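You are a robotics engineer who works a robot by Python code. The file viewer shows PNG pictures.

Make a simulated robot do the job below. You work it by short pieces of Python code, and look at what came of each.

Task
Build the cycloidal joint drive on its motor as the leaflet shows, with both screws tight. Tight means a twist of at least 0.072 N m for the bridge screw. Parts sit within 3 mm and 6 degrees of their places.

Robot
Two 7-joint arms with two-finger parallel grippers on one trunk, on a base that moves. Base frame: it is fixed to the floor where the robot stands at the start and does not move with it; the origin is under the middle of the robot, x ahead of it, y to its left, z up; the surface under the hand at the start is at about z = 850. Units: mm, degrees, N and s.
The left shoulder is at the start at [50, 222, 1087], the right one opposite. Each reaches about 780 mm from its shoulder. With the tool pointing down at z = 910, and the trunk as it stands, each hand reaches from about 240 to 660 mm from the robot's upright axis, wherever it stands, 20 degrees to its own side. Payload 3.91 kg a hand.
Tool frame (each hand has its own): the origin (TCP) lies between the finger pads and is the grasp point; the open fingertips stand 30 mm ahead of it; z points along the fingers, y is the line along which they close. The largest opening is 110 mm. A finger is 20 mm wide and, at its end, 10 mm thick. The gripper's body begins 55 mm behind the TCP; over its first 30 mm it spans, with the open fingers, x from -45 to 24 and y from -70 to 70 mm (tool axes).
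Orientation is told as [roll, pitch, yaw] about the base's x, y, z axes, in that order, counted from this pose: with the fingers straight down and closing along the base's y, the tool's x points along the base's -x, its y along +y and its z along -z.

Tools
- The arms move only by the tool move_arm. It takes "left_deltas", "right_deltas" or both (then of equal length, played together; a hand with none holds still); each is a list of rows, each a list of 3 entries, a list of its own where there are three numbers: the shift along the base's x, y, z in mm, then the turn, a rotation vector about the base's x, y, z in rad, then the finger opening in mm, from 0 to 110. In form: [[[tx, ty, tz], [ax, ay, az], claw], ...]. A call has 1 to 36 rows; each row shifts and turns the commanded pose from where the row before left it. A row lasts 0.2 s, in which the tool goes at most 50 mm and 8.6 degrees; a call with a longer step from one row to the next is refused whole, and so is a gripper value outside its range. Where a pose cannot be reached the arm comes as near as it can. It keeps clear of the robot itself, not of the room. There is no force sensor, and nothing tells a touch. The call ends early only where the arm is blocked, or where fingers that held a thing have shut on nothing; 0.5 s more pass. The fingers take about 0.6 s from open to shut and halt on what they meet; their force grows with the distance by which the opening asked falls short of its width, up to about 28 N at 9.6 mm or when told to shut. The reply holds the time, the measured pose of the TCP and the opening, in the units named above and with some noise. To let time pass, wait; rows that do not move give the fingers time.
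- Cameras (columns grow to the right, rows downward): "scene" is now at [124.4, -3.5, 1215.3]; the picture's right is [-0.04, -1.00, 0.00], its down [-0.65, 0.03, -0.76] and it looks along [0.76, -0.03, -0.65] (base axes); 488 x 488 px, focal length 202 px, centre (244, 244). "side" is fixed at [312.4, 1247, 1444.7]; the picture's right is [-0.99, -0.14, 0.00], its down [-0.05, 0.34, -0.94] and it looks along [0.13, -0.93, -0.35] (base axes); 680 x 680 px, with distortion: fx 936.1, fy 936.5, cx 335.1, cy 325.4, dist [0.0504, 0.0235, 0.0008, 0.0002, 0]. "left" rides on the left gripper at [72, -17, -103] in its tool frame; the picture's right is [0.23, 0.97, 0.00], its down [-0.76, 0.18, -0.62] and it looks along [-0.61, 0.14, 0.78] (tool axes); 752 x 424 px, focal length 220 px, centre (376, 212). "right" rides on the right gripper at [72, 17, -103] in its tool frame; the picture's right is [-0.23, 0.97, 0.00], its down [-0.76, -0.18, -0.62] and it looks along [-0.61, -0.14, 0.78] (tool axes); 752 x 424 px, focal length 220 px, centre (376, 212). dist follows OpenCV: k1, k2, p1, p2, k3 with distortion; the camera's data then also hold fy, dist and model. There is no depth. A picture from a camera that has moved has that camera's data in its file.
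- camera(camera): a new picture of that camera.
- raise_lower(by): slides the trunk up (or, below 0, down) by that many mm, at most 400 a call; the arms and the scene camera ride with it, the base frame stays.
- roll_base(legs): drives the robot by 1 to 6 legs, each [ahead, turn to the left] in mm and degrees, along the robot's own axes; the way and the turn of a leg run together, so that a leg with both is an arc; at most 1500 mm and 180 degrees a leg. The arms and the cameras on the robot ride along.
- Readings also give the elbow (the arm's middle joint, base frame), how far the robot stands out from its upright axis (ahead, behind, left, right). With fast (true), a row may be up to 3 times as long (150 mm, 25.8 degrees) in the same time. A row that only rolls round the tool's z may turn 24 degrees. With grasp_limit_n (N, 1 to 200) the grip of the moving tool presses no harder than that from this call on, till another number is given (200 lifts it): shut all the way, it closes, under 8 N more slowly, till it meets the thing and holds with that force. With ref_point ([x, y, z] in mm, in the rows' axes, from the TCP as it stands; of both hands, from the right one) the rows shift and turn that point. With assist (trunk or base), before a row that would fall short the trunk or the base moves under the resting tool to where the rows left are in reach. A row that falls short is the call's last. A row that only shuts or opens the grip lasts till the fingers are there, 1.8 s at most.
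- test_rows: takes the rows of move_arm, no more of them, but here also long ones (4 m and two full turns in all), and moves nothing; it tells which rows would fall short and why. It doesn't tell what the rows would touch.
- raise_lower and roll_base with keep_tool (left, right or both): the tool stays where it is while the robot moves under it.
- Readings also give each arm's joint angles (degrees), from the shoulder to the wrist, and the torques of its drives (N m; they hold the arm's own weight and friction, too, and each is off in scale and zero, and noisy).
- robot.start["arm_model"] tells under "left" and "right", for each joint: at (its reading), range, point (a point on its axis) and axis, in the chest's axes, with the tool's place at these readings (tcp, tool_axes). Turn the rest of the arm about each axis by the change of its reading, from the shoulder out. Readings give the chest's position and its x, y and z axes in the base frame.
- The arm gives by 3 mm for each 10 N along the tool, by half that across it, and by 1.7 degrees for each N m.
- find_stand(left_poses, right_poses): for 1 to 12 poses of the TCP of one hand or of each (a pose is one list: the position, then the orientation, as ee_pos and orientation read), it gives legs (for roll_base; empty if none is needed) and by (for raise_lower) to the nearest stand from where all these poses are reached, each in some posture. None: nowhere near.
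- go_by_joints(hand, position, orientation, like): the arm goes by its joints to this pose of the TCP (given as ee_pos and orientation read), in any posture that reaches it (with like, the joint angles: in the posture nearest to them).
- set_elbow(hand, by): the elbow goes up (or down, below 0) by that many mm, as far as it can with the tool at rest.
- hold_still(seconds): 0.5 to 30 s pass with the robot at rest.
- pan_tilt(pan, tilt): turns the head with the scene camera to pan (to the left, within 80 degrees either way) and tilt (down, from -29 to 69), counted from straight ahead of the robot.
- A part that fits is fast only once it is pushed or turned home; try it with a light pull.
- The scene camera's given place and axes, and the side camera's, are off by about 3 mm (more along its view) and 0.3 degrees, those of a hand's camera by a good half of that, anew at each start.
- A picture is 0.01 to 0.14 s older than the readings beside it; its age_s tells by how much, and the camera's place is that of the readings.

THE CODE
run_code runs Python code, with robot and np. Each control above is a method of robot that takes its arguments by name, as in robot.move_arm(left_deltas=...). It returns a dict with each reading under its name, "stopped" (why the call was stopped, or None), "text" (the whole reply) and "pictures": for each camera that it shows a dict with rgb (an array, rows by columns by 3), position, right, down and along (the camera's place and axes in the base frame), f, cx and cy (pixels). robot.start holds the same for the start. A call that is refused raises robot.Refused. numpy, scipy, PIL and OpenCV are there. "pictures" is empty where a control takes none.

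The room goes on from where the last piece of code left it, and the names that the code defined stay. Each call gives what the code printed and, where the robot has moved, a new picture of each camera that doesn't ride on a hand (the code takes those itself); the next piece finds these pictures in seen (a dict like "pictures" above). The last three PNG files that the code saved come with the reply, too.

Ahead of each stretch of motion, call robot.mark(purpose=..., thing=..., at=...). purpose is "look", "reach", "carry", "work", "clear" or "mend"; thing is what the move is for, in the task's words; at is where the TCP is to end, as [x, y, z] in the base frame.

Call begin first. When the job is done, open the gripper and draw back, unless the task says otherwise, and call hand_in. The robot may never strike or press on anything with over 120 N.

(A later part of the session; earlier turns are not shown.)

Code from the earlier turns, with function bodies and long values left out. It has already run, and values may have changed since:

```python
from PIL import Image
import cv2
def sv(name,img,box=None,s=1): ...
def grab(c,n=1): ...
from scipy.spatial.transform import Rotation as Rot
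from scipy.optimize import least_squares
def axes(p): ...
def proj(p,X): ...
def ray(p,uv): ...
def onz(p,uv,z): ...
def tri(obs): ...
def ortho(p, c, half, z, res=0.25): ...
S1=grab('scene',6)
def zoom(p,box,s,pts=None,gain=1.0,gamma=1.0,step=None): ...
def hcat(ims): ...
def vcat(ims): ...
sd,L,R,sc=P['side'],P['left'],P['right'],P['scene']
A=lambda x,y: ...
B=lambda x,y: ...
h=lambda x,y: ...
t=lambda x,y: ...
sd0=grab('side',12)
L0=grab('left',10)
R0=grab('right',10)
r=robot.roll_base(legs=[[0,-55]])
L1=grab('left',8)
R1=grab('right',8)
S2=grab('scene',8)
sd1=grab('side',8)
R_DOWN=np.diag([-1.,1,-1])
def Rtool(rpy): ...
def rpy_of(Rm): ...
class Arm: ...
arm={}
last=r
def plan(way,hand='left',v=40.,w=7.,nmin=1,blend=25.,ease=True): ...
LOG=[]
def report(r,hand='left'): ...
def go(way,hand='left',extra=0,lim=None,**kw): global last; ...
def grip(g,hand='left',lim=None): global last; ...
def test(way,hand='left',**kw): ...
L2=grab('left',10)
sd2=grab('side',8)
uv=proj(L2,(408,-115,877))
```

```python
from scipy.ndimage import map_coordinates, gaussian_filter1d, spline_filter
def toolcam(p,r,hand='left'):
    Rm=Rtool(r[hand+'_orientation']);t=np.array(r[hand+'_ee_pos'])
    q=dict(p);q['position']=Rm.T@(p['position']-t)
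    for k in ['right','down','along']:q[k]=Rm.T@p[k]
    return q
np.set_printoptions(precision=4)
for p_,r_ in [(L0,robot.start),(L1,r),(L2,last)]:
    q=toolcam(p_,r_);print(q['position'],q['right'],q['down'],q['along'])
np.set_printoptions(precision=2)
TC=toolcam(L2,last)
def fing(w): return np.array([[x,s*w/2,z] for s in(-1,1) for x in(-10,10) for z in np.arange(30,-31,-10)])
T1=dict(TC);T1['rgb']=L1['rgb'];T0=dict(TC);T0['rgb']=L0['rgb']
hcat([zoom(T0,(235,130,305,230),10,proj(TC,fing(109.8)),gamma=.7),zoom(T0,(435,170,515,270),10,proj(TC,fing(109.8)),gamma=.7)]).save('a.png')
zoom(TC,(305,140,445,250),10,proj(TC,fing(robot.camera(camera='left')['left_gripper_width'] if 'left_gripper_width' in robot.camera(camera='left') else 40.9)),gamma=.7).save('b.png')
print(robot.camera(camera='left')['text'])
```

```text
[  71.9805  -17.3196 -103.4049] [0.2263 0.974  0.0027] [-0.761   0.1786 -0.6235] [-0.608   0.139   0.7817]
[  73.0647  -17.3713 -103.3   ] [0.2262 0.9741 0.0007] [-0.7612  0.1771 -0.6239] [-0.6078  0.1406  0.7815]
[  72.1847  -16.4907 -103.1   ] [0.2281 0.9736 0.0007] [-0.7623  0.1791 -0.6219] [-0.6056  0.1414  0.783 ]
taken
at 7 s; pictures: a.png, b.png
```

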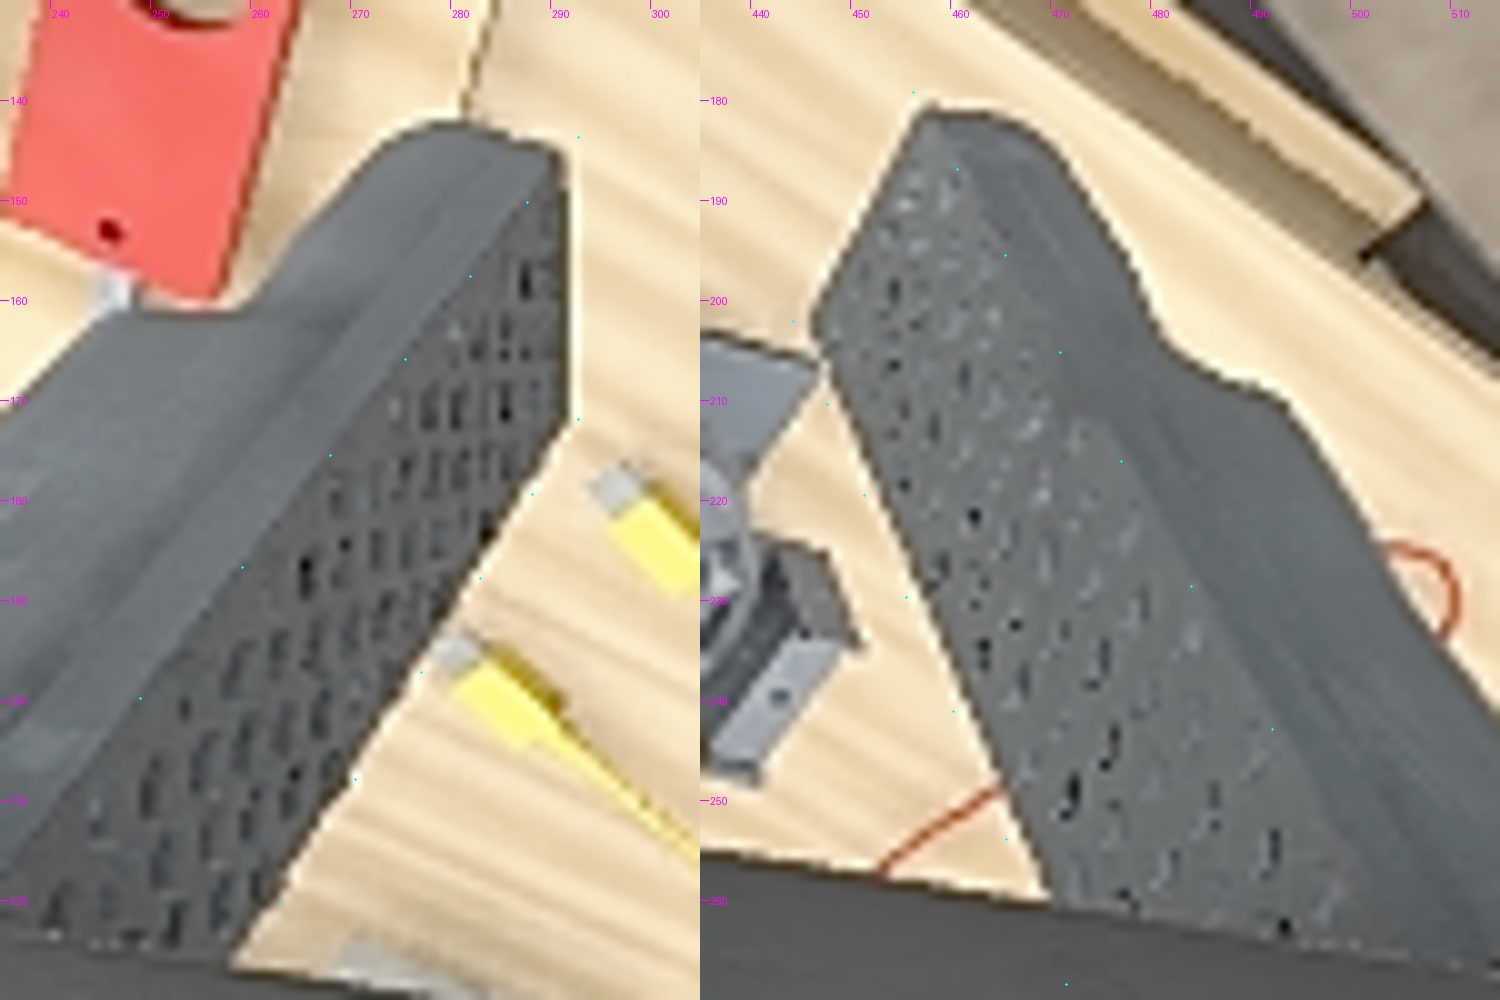

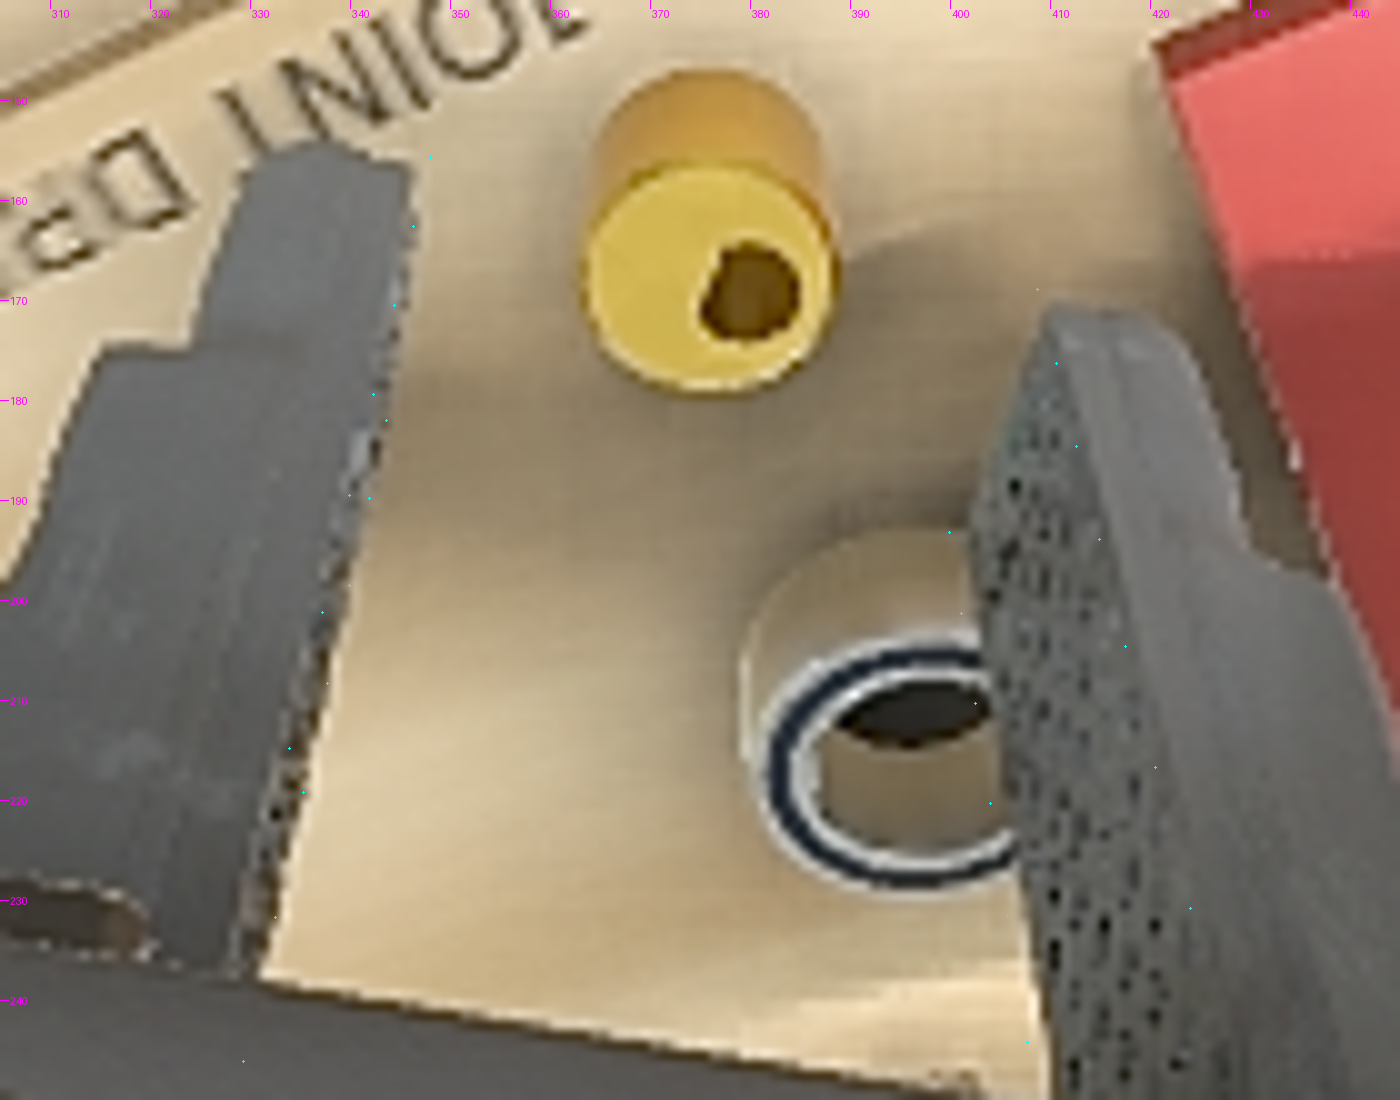

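```python
MS=[toolcam(p_,r_) for p_,r_ in [(L0,robot.start),(L1,r),(L2,last)]]
def mount():
    pos=np.mean([m['position'] for m in MS],0)
    M=axes({k:np.mean([m[k] for m in MS],0) for k in ['right','down','along']})
    return pos,M
MP,MR=mount()
def toolpose(p):
    Rm=axes(p).T@MR
    return np.array(p['position'])-Rm@MP,Rm
def tcam(p):
    q=dict(p);q['position']=MP;q['right'],q['down'],q['along']=MR;return q
V={}
def look(name,n=10):
    p=grab('left',n);s=grab('side',n)
    MS.append(toolcam(p,last))
    t_,Rm=toolpose(p);V[name]=dict(L=p,S=s,t=t_,R=Rm,cmd=arm['left'].p.copy(),cmdR=arm['left'].R.copy(),r={k:v for k,v in last.items() if k!='pictures'})
    print(name,'tool by camera',t_,rpy_of(Rm),'minus cmd',t_-arm['left'].p,np.degrees(Rot.from_matrix(Rm@arm['left'].R.T).as_rotvec()))
    return p,s
print(toolpose(L1)[0],toolpose(L2)[0])
go([((408.6,-116.1,896.5),None,34)],v=15)
L3,sd3=look('cam_pre')
grip(0)
L4,sd4=look('cam_grip')
hcat([zoom(L3,(325,140,435,230),8),zoom(L4,(325,140,435,230),8)]).save('a.png')
hcat([zoom(sd3,(360,320,430,390),10),zoom(sd4,(360,320,430,390),10)]).save('b.png')
```

```text
[ 336.75 -222.4  1220.2 ] [ 407.08 -115.12  921.12]
t 8.1 stopped None | cmd [ 408.6 -116.1  896.5] [  0.    0.  -54.1] | meas [408.8, -117.3, 895.8] [0.0, 0.0, -54.2] w 35.2 | d [ 0.2 -1.2 -0.7]
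   q [115.6, 68.7, -118.8, 129.4, -86.0, 80.7, -122.1] tau [8.19, -4.16, 6.62, -0.25, -0.1, -0.07, -0.07] elbow [493.3, 153.2, 1130.2] chest [0.2, -0.7, 1086.4]
cam_pre tool by camera [ 407.93 -116.36  895.41] [  0.08  -0.04 -54.23] minus cmd [-0.67 -0.26 -1.09] [ 0.01 -0.09 -0.13]
t 8.7 stopped None | cmd [ 408.6 -116.1  896.5] [  0.    0.  -54.1] | meas [408.9, -117.3, 895.7] [0.0, 0.0, -54.2] w 18.0 | d [ 0.3 -1.2 -0.8]
   q [115.6, 68.7, -118.8, 129.4, -86.1, 80.7, -122.1] tau [8.12, -3.84, 6.9, -0.23, -0.02, -0.05, -0.06] elbow [493.3, 153.2, 1130.2] chest [0.2, -0.7, 1086.4]
cam_grip tool by camera [ 408.05 -116.46  895.32] [  0.09  -0.05 -54.23] minus cmd [-0.55 -0.36 -1.18] [ 0.01 -0.1  -0.13]
at 9 s; pictures: scene, side, a.png, b.png
```

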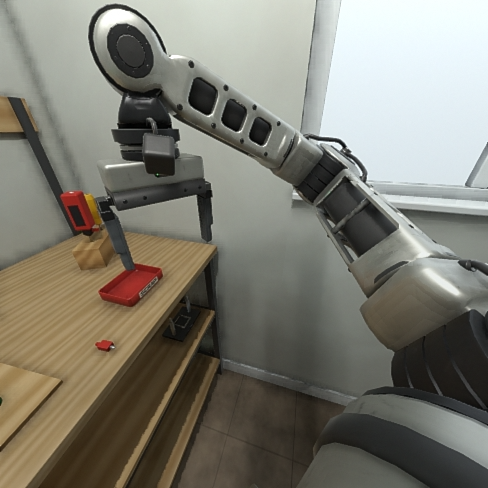

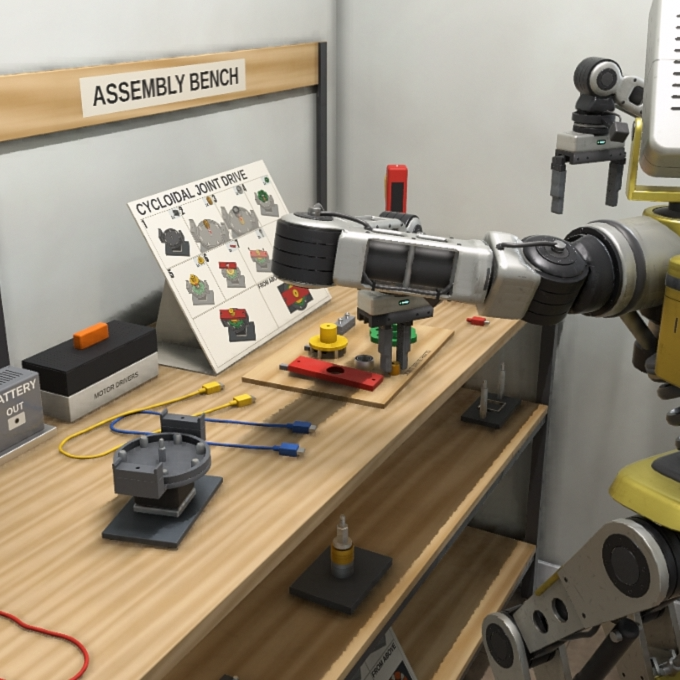

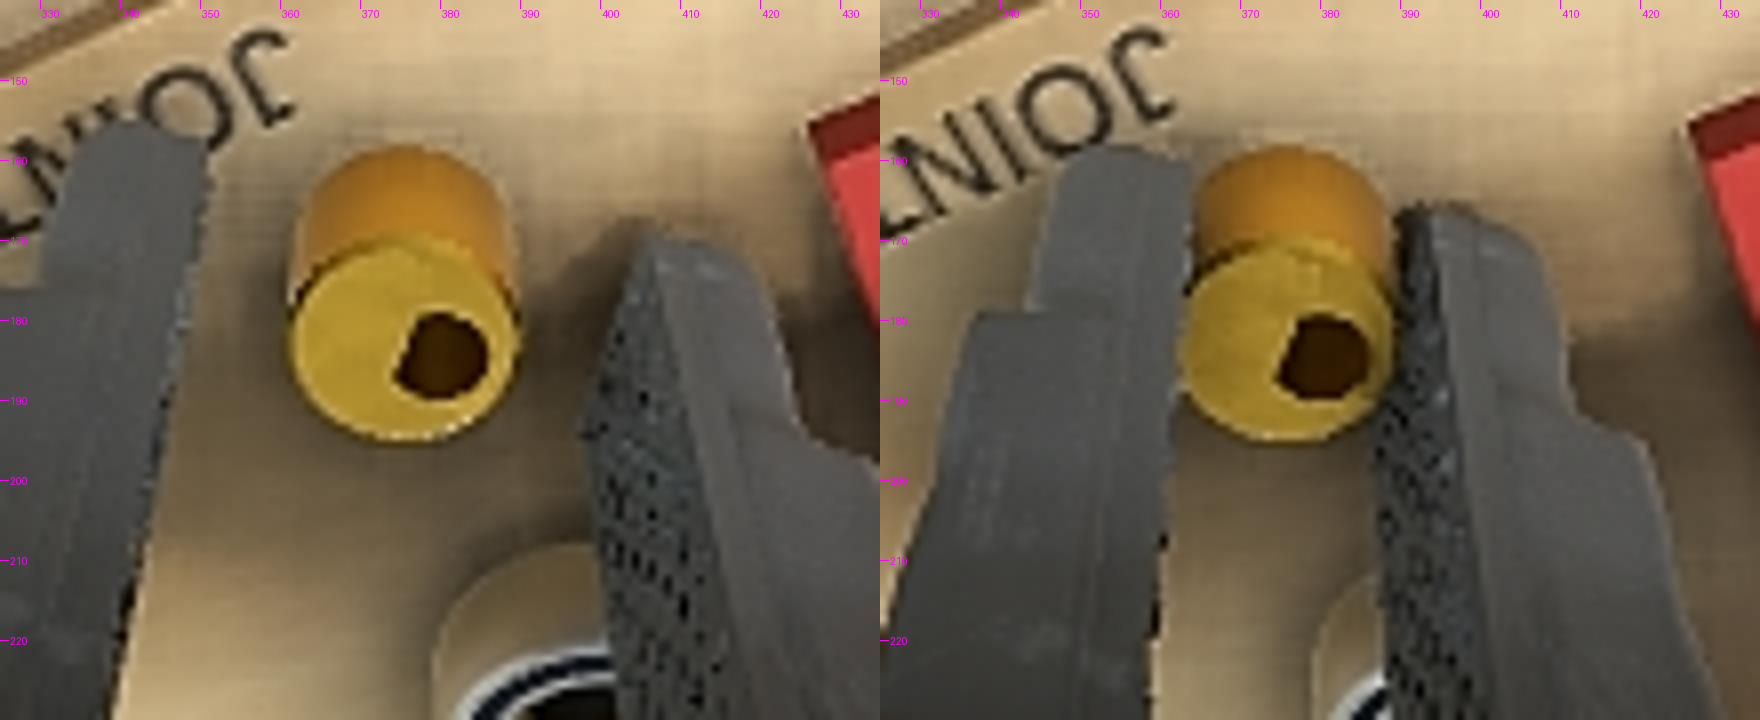

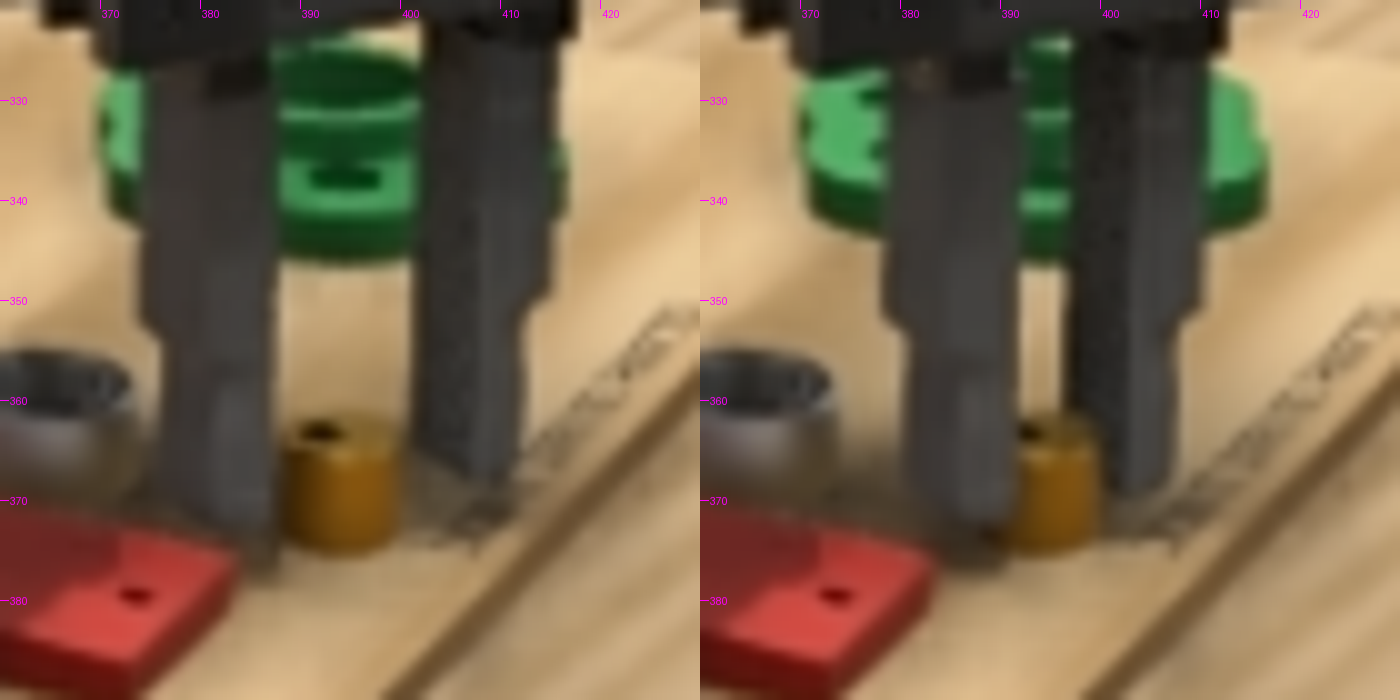

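```python
def circ(c,rad,a0=0,a1=360,n=48,Rm=None):
    a=np.radians(np.linspace(a0,a1,n,endpoint=(a1-a0<360)))
    X=np.c_[rad*np.cos(a),rad*np.sin(a),0*a];T=np.c_[-np.sin(a),np.cos(a),0*a]
    if Rm is not None: X=X@Rm.T;T=T@Rm.T
    return X+np.array(c,float),T
def seg(a,b,n=12,m=0.12):
    a=np.array(a,float);b=np.array(b,float);f=np.linspace(m,1-m,n)[:,None]
    return a+(b-a)*f,np.tile((b-a)/np.linalg.norm(b-a),(n,1))
def edges(p,X,T,search,pol=0):
    uv=proj(p,X);d=proj(p,X+0.05*T)-uv;d/=np.linalg.norm(d,axis=1,keepdims=True)+1e-12
    nn=np.c_[d[:,1],-d[:,0]]
    if '_f' not in p:
        y=cv2.cvtColor(p['rgb'].astype(np.float32)/255,cv2.COLOR_RGB2YCrCb)*255
        p['_f']=[spline_filter(y[...,k].astype(float)) for k in range(3)]
    s=np.arange(-search-1.5,search+1.51,0.1)
    Q=uv[:,None,:]+s[None,:,None]*nn[:,None,:]-0.5
    g=[gaussian_filter1d(map_coordinates(f,[Q[...,1],Q[...,0]],order=3,prefilter=False,mode='nearest'),4,axis=1,order=1)*10 for f in p['_f']]
    m=np.sqrt(g[0]**2+2*g[1]**2+2*g[2]**2)
    if pol: m=m*(g[0]*pol>0)
    m[:,np.abs(s)>search]=0
    k=m.argmax(1);st=m.max(1);ok=(np.abs(s[k])<search-0.11)&(st>3)
    H_,W_=p['rgb'].shape[:2];ok&=(uv[:,0]>2)&(uv[:,0]<W_-2)&(uv[:,1]>2)&(uv[:,1]<H_-2)
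    if 'mask' in p: ok&=~p['mask'][np.clip(uv[:,1].astype(int),0,H_-1),np.clip(uv[:,0].astype(int),0,W_-1)]
    return uv+s[k][:,None]*nn,nn,ok*np.minimum(st/15,1)
def efit(model,par,free,searches=(3,2,1.5,1.2),prior=None,verbose=True):
    par=dict(par);p0=dict(par)
    def mk(x):
        q=dict(par);q.update(zip(free,x));return q
    for se in searches:
        M=[edges(c[0],c[1],c[2],se,*(c[3:])) for c in model(par)]
        def res(x):
            q=mk(x)
            o=[((proj(c[0],c[1])-m[0])*m[1]).sum(1)*m[2] for c,m in zip(model(q),M)]
            if prior: o.append(np.array([(q[k]-p0[k])/s*0.2 for k,s in prior.items()]))
            return np.concatenate(o)
        x0=np.array([par[k] for k in free],float)
        s_=least_squares(lambda d:res(x0+d),np.zeros(len(free)),loss='cauchy',f_scale=0.3 if se<2.5 else 0.8)
        par=mk(x0+s_.x)
    if verbose:
        n=sum((m[2]>0).sum() for m in M);rms=np.sqrt((s_.fun**2).sum()/n)
        sig=np.sqrt(np.abs(np.diag(np.linalg.pinv(s_.jac.T@s_.jac))))*rms
        print('n',n,'rms %.2f'%rms,' '.join('%s=%.2f(%.2f)'%(k,par[k],sg) for k,sg in zip(free,sig)))
    return par
def overlay(model,par,p,s=8,pad=8,box=None,**kw):
    uv=np.concatenate([proj(c[0],c[1]) for c in model(par) if c[0]['rgb'] is p['rgb']])
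    box=box or (uv[:,0].min()-pad,uv[:,1].min()-pad,uv[:,0].max()+pad,uv[:,1].max()+pad)
    return zoom(p,box,s,uv,**kw)
def az(p,c): return np.degrees(np.arctan2(p['position'][1]-c[1],p['position'][0]-c[0]))
def e2(a): return np.array([np.cos(np.radians(a)),np.sin(np.radians(a)),0])
def cam_model(views):
    def f(q):
        o=[];c=np.array([q['x'],q['y'],q['z']]);hc=c-q['e']*e2(q['a'])
        al=np.degrees(np.arccos(min(q['fl']/q['rh'],0.99)))
        for p in views:
            o.append((p,*circ(c,q['r'],n=60)));A_=az(p,c)
            o.append((p,*circ(c-[0,0,q['h']],q['r'],A_-75,A_+75,24)))
            o.append((p,*circ(hc,q['rh'],q['a']+al+12,q['a']+360-al-12,24)))
            o.append((p,*seg(hc+q['rh']*e2(q['a']+q['da']-al),hc+q['rh']*e2(q['a']+q['da']+al),8,.2)))
        return o
    return f
q0=dict(x=408.1,y=-116.8,z=877,r=9.5,h=17,e=3.2,a=213,rh=4.2,fl=3,da=0)
for vs in ([L2],[L3],[L4]):
    q=efit(cam_model(vs),q0,['x','y','r','h','e','a','rh','fl','da'])
q=efit(cam_model([L2,L3]),q0,['x','y','z','r','h','e','a','rh','fl'])
hcat([overlay(cam_model([L2,L3]),q,p,14) for p in (L2,L3)]).save('a.png')
print(tri([(sd,B(500,305)),(L,(419.3,234)),(R,(698,223))]))
print(tri([(sd,B(335,510)),(L,(443,239.5)),(R,(743,219.3))]))
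print(tri([(sd,B(648,159)),(L,(394.6,227.5)),(R,(651.8,227.6))]))
hcat([zoom(sd0,(148,430,176,470),24,step=5,gain=1.5),zoom(R0,(670,205,710,235),24,step=5)]).save('b.png')
```

```text
n 116 rms 0.19 x=408.15(0.03) y=-116.61(0.04) r=9.09(0.03) h=18.78(0.18) e=2.86(0.09) a=212.34(1.25) rh=4.09(0.05) fl=2.80(0.10) da=-5.67(3.06)
n 114 rms 0.16 x=406.95(0.02) y=-116.35(0.02) r=8.93(0.02) h=18.33(0.12) e=2.89(0.06) a=210.94(0.87) rh=4.07(0.03) fl=2.76(0.07) da=-0.73(2.15)
n 114 rms 0.28 x=407.16(0.05) y=-116.32(0.05) r=8.89(0.03) h=18.56(0.21) e=2.89(0.11) a=210.08(1.58) rh=4.04(0.06) fl=2.80(0.12) da=-3.36(3.73)
n 229 rms 0.33 x=412.41(0.40) y=-120.86(0.35) z=865.29(0.91) r=9.83(0.08) h=19.91(0.29) e=3.11(0.16) a=211.51(1.83) rh=4.45(0.09) fl=3.00(0.20)
(array([642.18, 312.47, 945.12]), [array([ 1.5, -0. ]), array([1. , 0.4]), array([-2.8,  0.6])])
(array([649.15, 376.89, 942.95]), [array([ 0.7, -0.8]), array([1. , 0.6]), array([-3.4, -0.4])])
(array([637.12, 249.57, 943.  ]), [array([ 0.5, -1. ]), array([0.9, 0.4]), array([-2.4, -0.4])])
at 9 s; pictures: a.png, b.png
```

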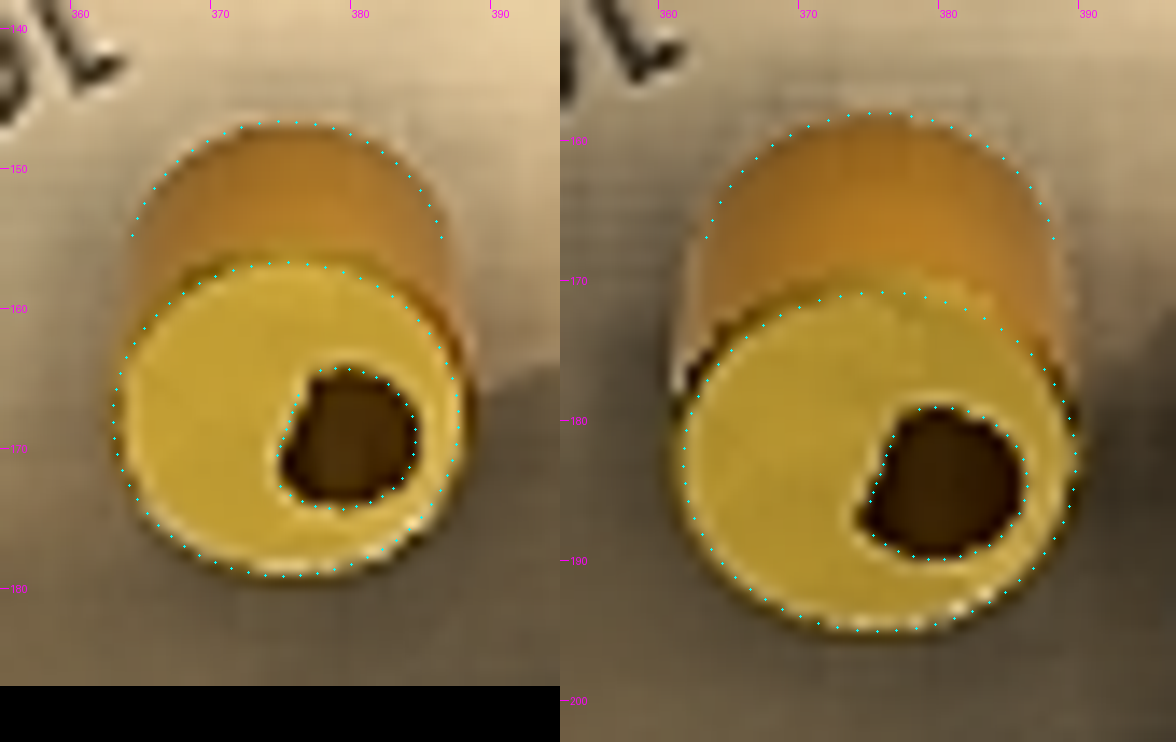

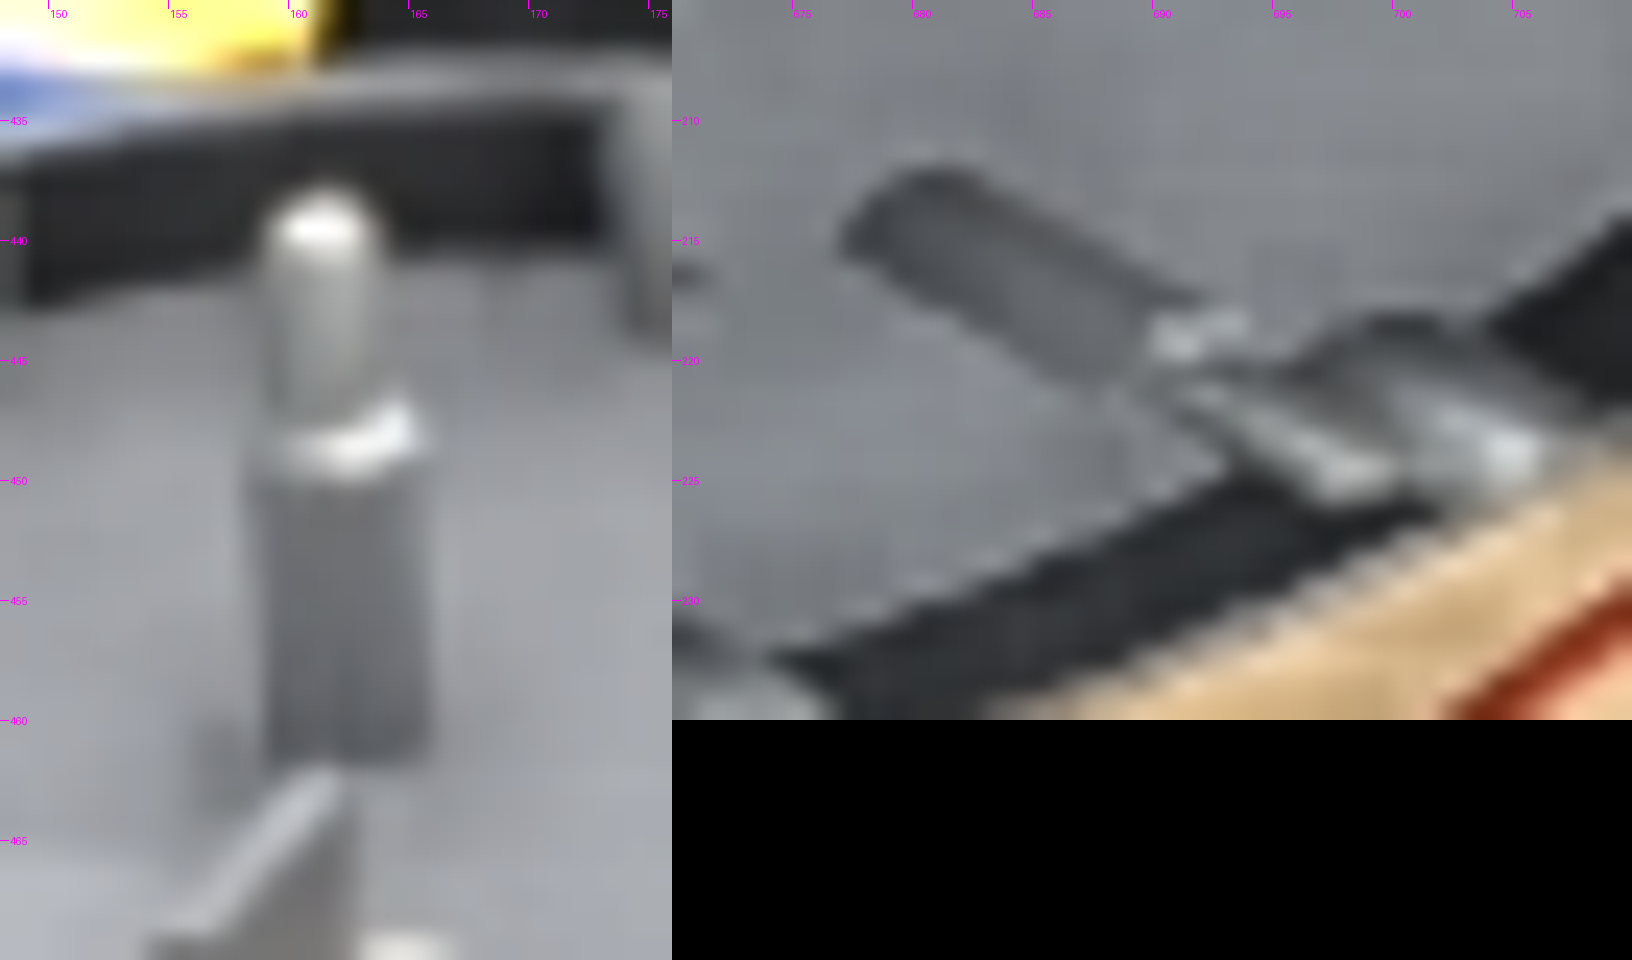

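```python
robot.mark(purpose='carry',thing='eccentric cam',at=[645,312,952])
way=[((409,-116,945),(0,0,-52),0),((610,250,1022),(0,0,78),0),((645,312,1012),(0,0,90),0)]
test(way,w=8.3)
go(way,w=8.3,blend=25)
L5,sd5=look('cam_hover')
sv('a.png',L5['rgb'],s=2)
zoom(L5,(260,70,500,250),7,gamma=.8).save('b.png')
zoom(sd5,(100,360,230,510),8,gamma=.8).save('c.png')
```

```text
21 every row is in reach
t 13.4 stopped None | cmd [ 645.  312. 1012.] [ 0.  0. 90.] | meas [643.8, 311.4, 1011.9] [0.0, -0.1, 90.2] w 18.0 | d [-1.2 -0.6 -0.1]
   q [63.1, 119.5, -61.1, 70.5, -79.4, 99.0, -80.5] tau [-1.22, 9.9, 7.03, -0.7, -0.11, -0.14, 0.02] elbow [360.3, 337.4, 1155.0] chest [0.1, -0.7, 1085.6]
cam_hover tool by camera [ 643.56  311.33 1011.9 ] [ 0.02  0.03 90.12] minus cmd [-1.44 -0.67 -0.1 ] [-0.03  0.02  0.12]
at 13 s; pictures: scene, side, a.png, b.png, c.png
```

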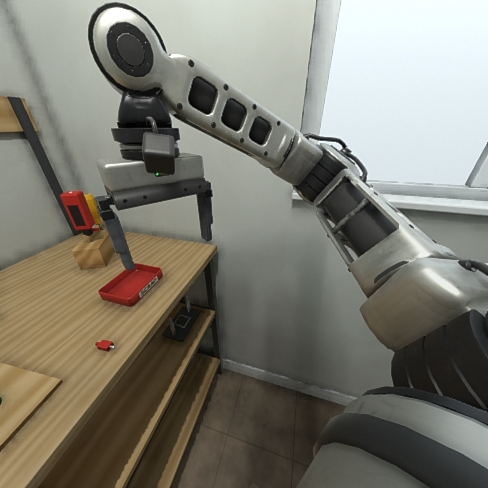

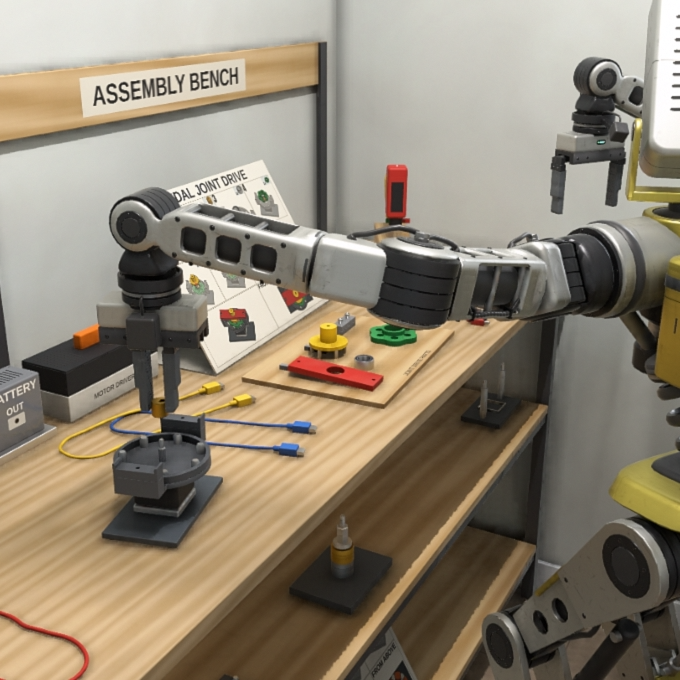

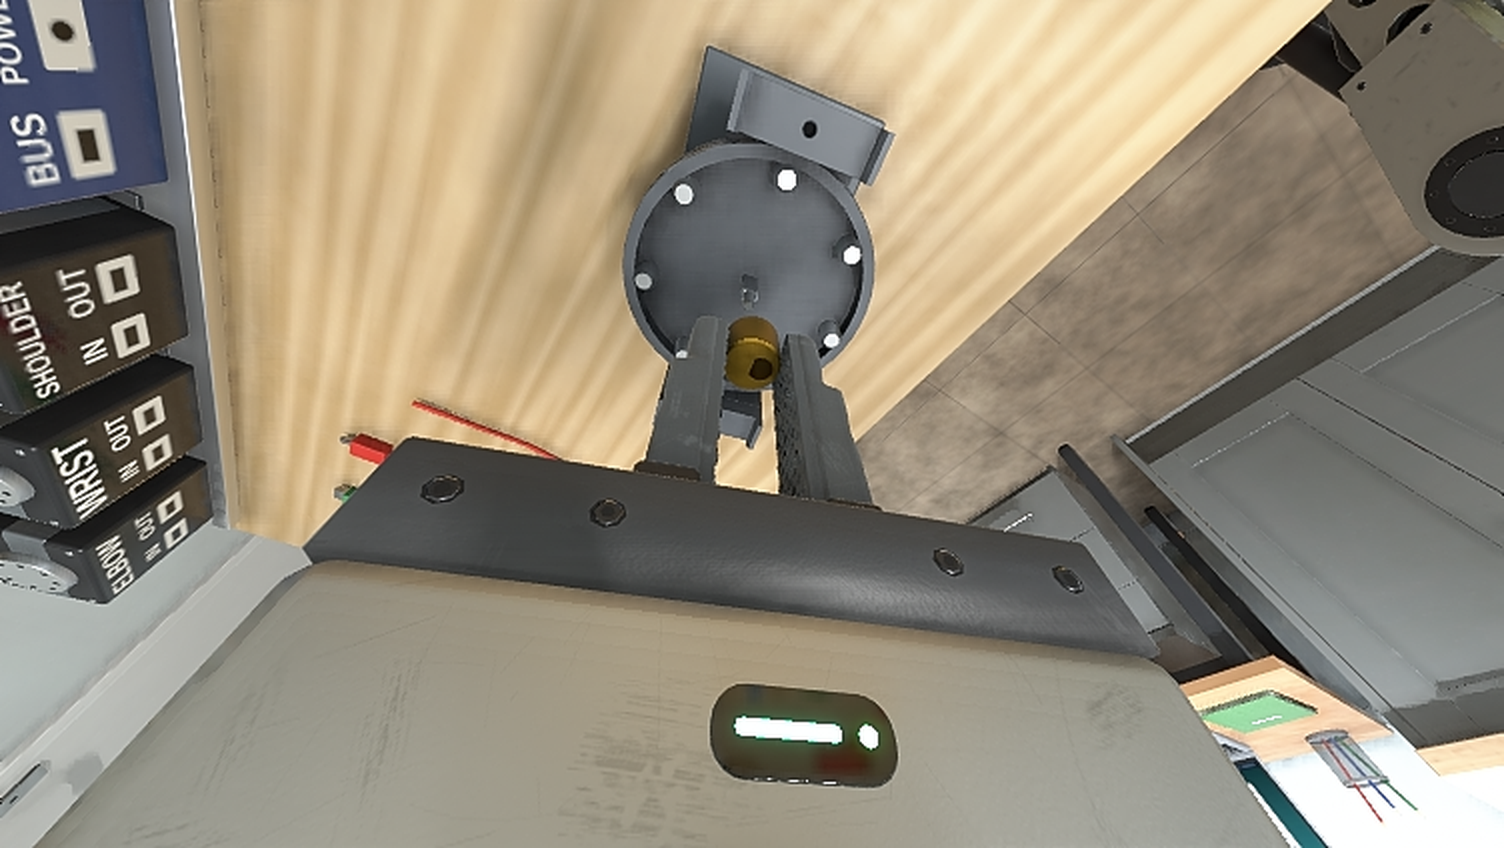

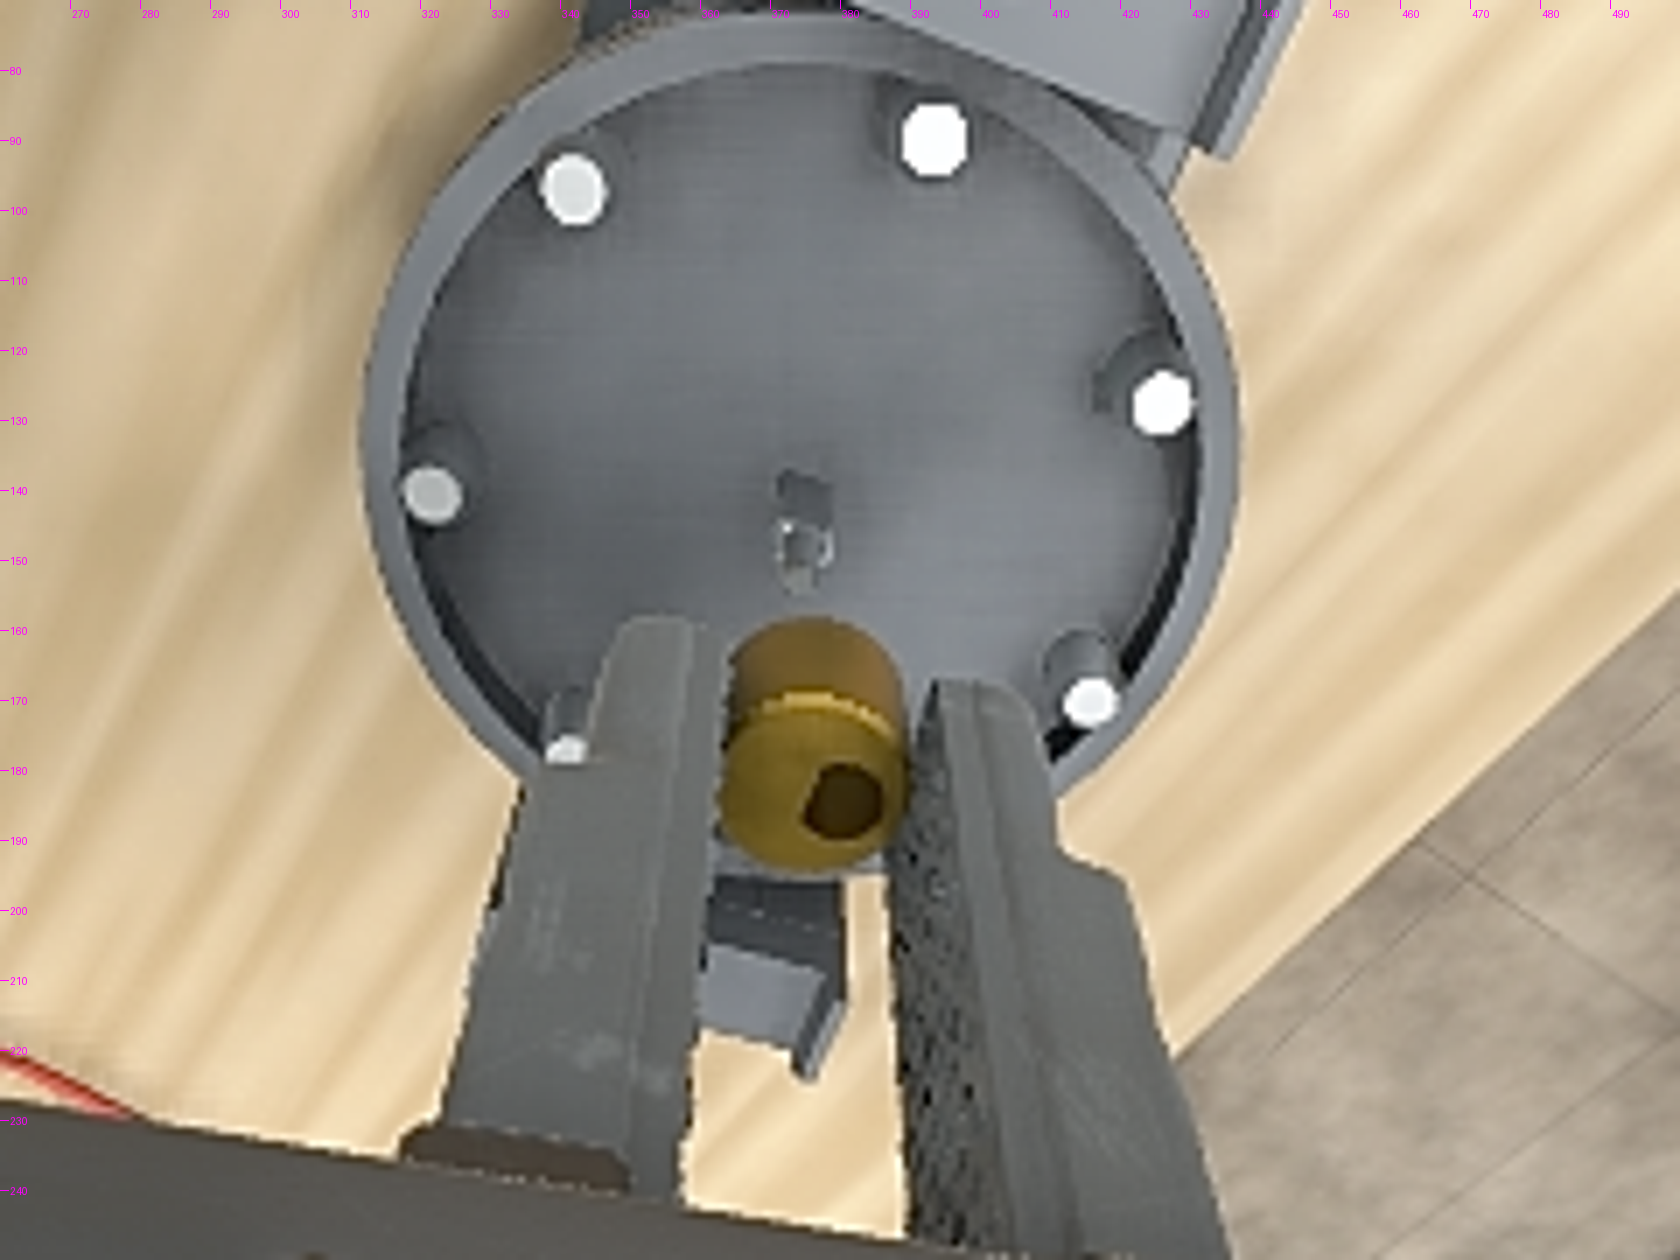

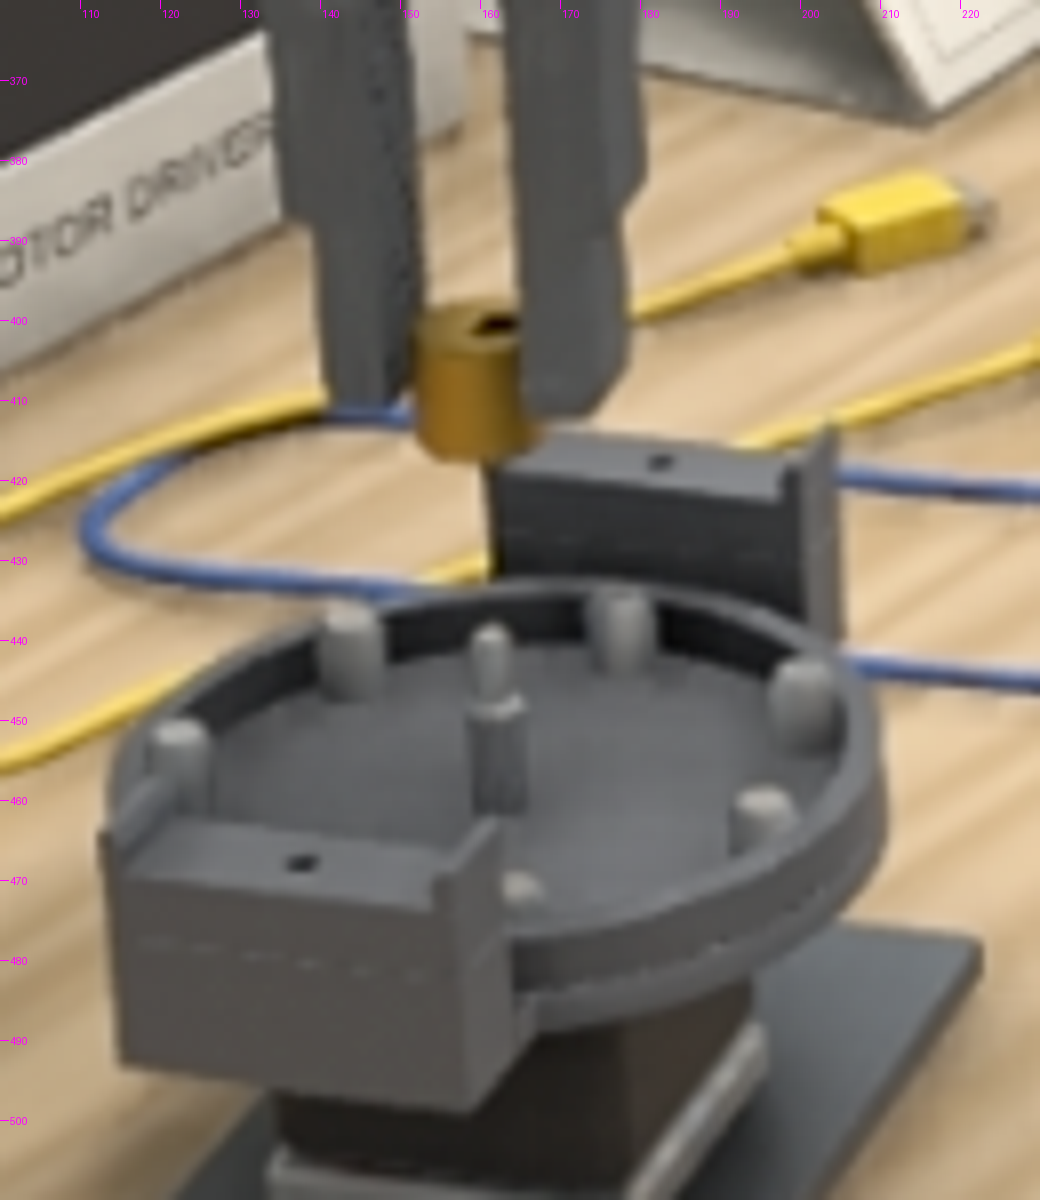

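```python
L5=grab('left',30);sd5=grab('side',30)
def stretch(p,box,s,lo,hi,pts=None):
    g=cv2.cvtColor(p['rgb'],cv2.COLOR_RGB2GRAY).astype(float)
    g=np.clip((g-lo)/(hi-lo),0,1)*255
    return zoom(np.dstack([g]*3).astype(np.uint8),box,s,pts,step=5)
hcat([stretch(L5,(363,132,387,160),28,50,150),stretch(sd5,(151,435,173,465),26,50,170),stretch(L0,(410,220,428,240),28,50,220)]).save('a.png')
Z=lambda x,y:(260+x/7,70+y/7); W=lambda x,y:(100+x/8,360+y/8)
pins=[]
for a_,b_ in [(Z(433,495),W(177,733)),(Z(574,189),W(350,613)),(Z(934,139),W(620,597)),(Z(1163,403),W(803,670)),(Z(1091,702),W(760,800))]:
    X,e=tri([(L5,a_),(sd5,b_)]);pins.append(X);print(X,e)
print('tip',tri([(L5,Z(800,578)),(sd5,W(490,632))]))
print('hole',tri([(L5,h(810,129)),(sd5,W(660,462))]))
print('camhole',tri([(L5,Z(843,800)),(sd5,W(497,324))]))
print('rim',onz(L5,Z(360,440),922),onz(L5,Z(1242,440),922),onz(L5,Z(404,440),922),onz(L5,Z(1200,440),922))
Image.fromarray(ortho(L5,(643,300),80,941,0.15)).save('b.png')
```

```text
[690.31 318.25 927.96] [array([ 0.1, -0. ]), array([-0.1, -0. ])]
[677.62 280.05 928.79] [array([ 0.5, -0. ]), array([-0.3, -0. ])]
[640.39 266.59 927.03] [array([ 0.7, -0.1]), array([-0.4,  0.1])]
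[606.23 287.1  927.64] [array([ 0.6, -0.1]), array([-0.4,  0.1])]
[601.37 326.55 927.73] [array([ 0.4, -0. ]), array([-0.3,  0.1])]
tip (array([644.97, 311.52, 943.87]), [array([ 0.5, -0. ]), array([-0.3,  0. ])])
hole (array([638.64, 248.56, 940.94]), [array([ 0.6, -0.1]), array([-0.3,  0.1])])
camhole (array([640.82, 310.93, 992.75]), [array([ 0.4, -0. ]), array([-0.2,  0. ])])
rim [700.73 315.86 922.  ] [593.86 290.7  922.  ] [695.39 314.61 922.  ] [598.94 291.9  922.  ]
at 13 s; pictures: a.png, b.png
```

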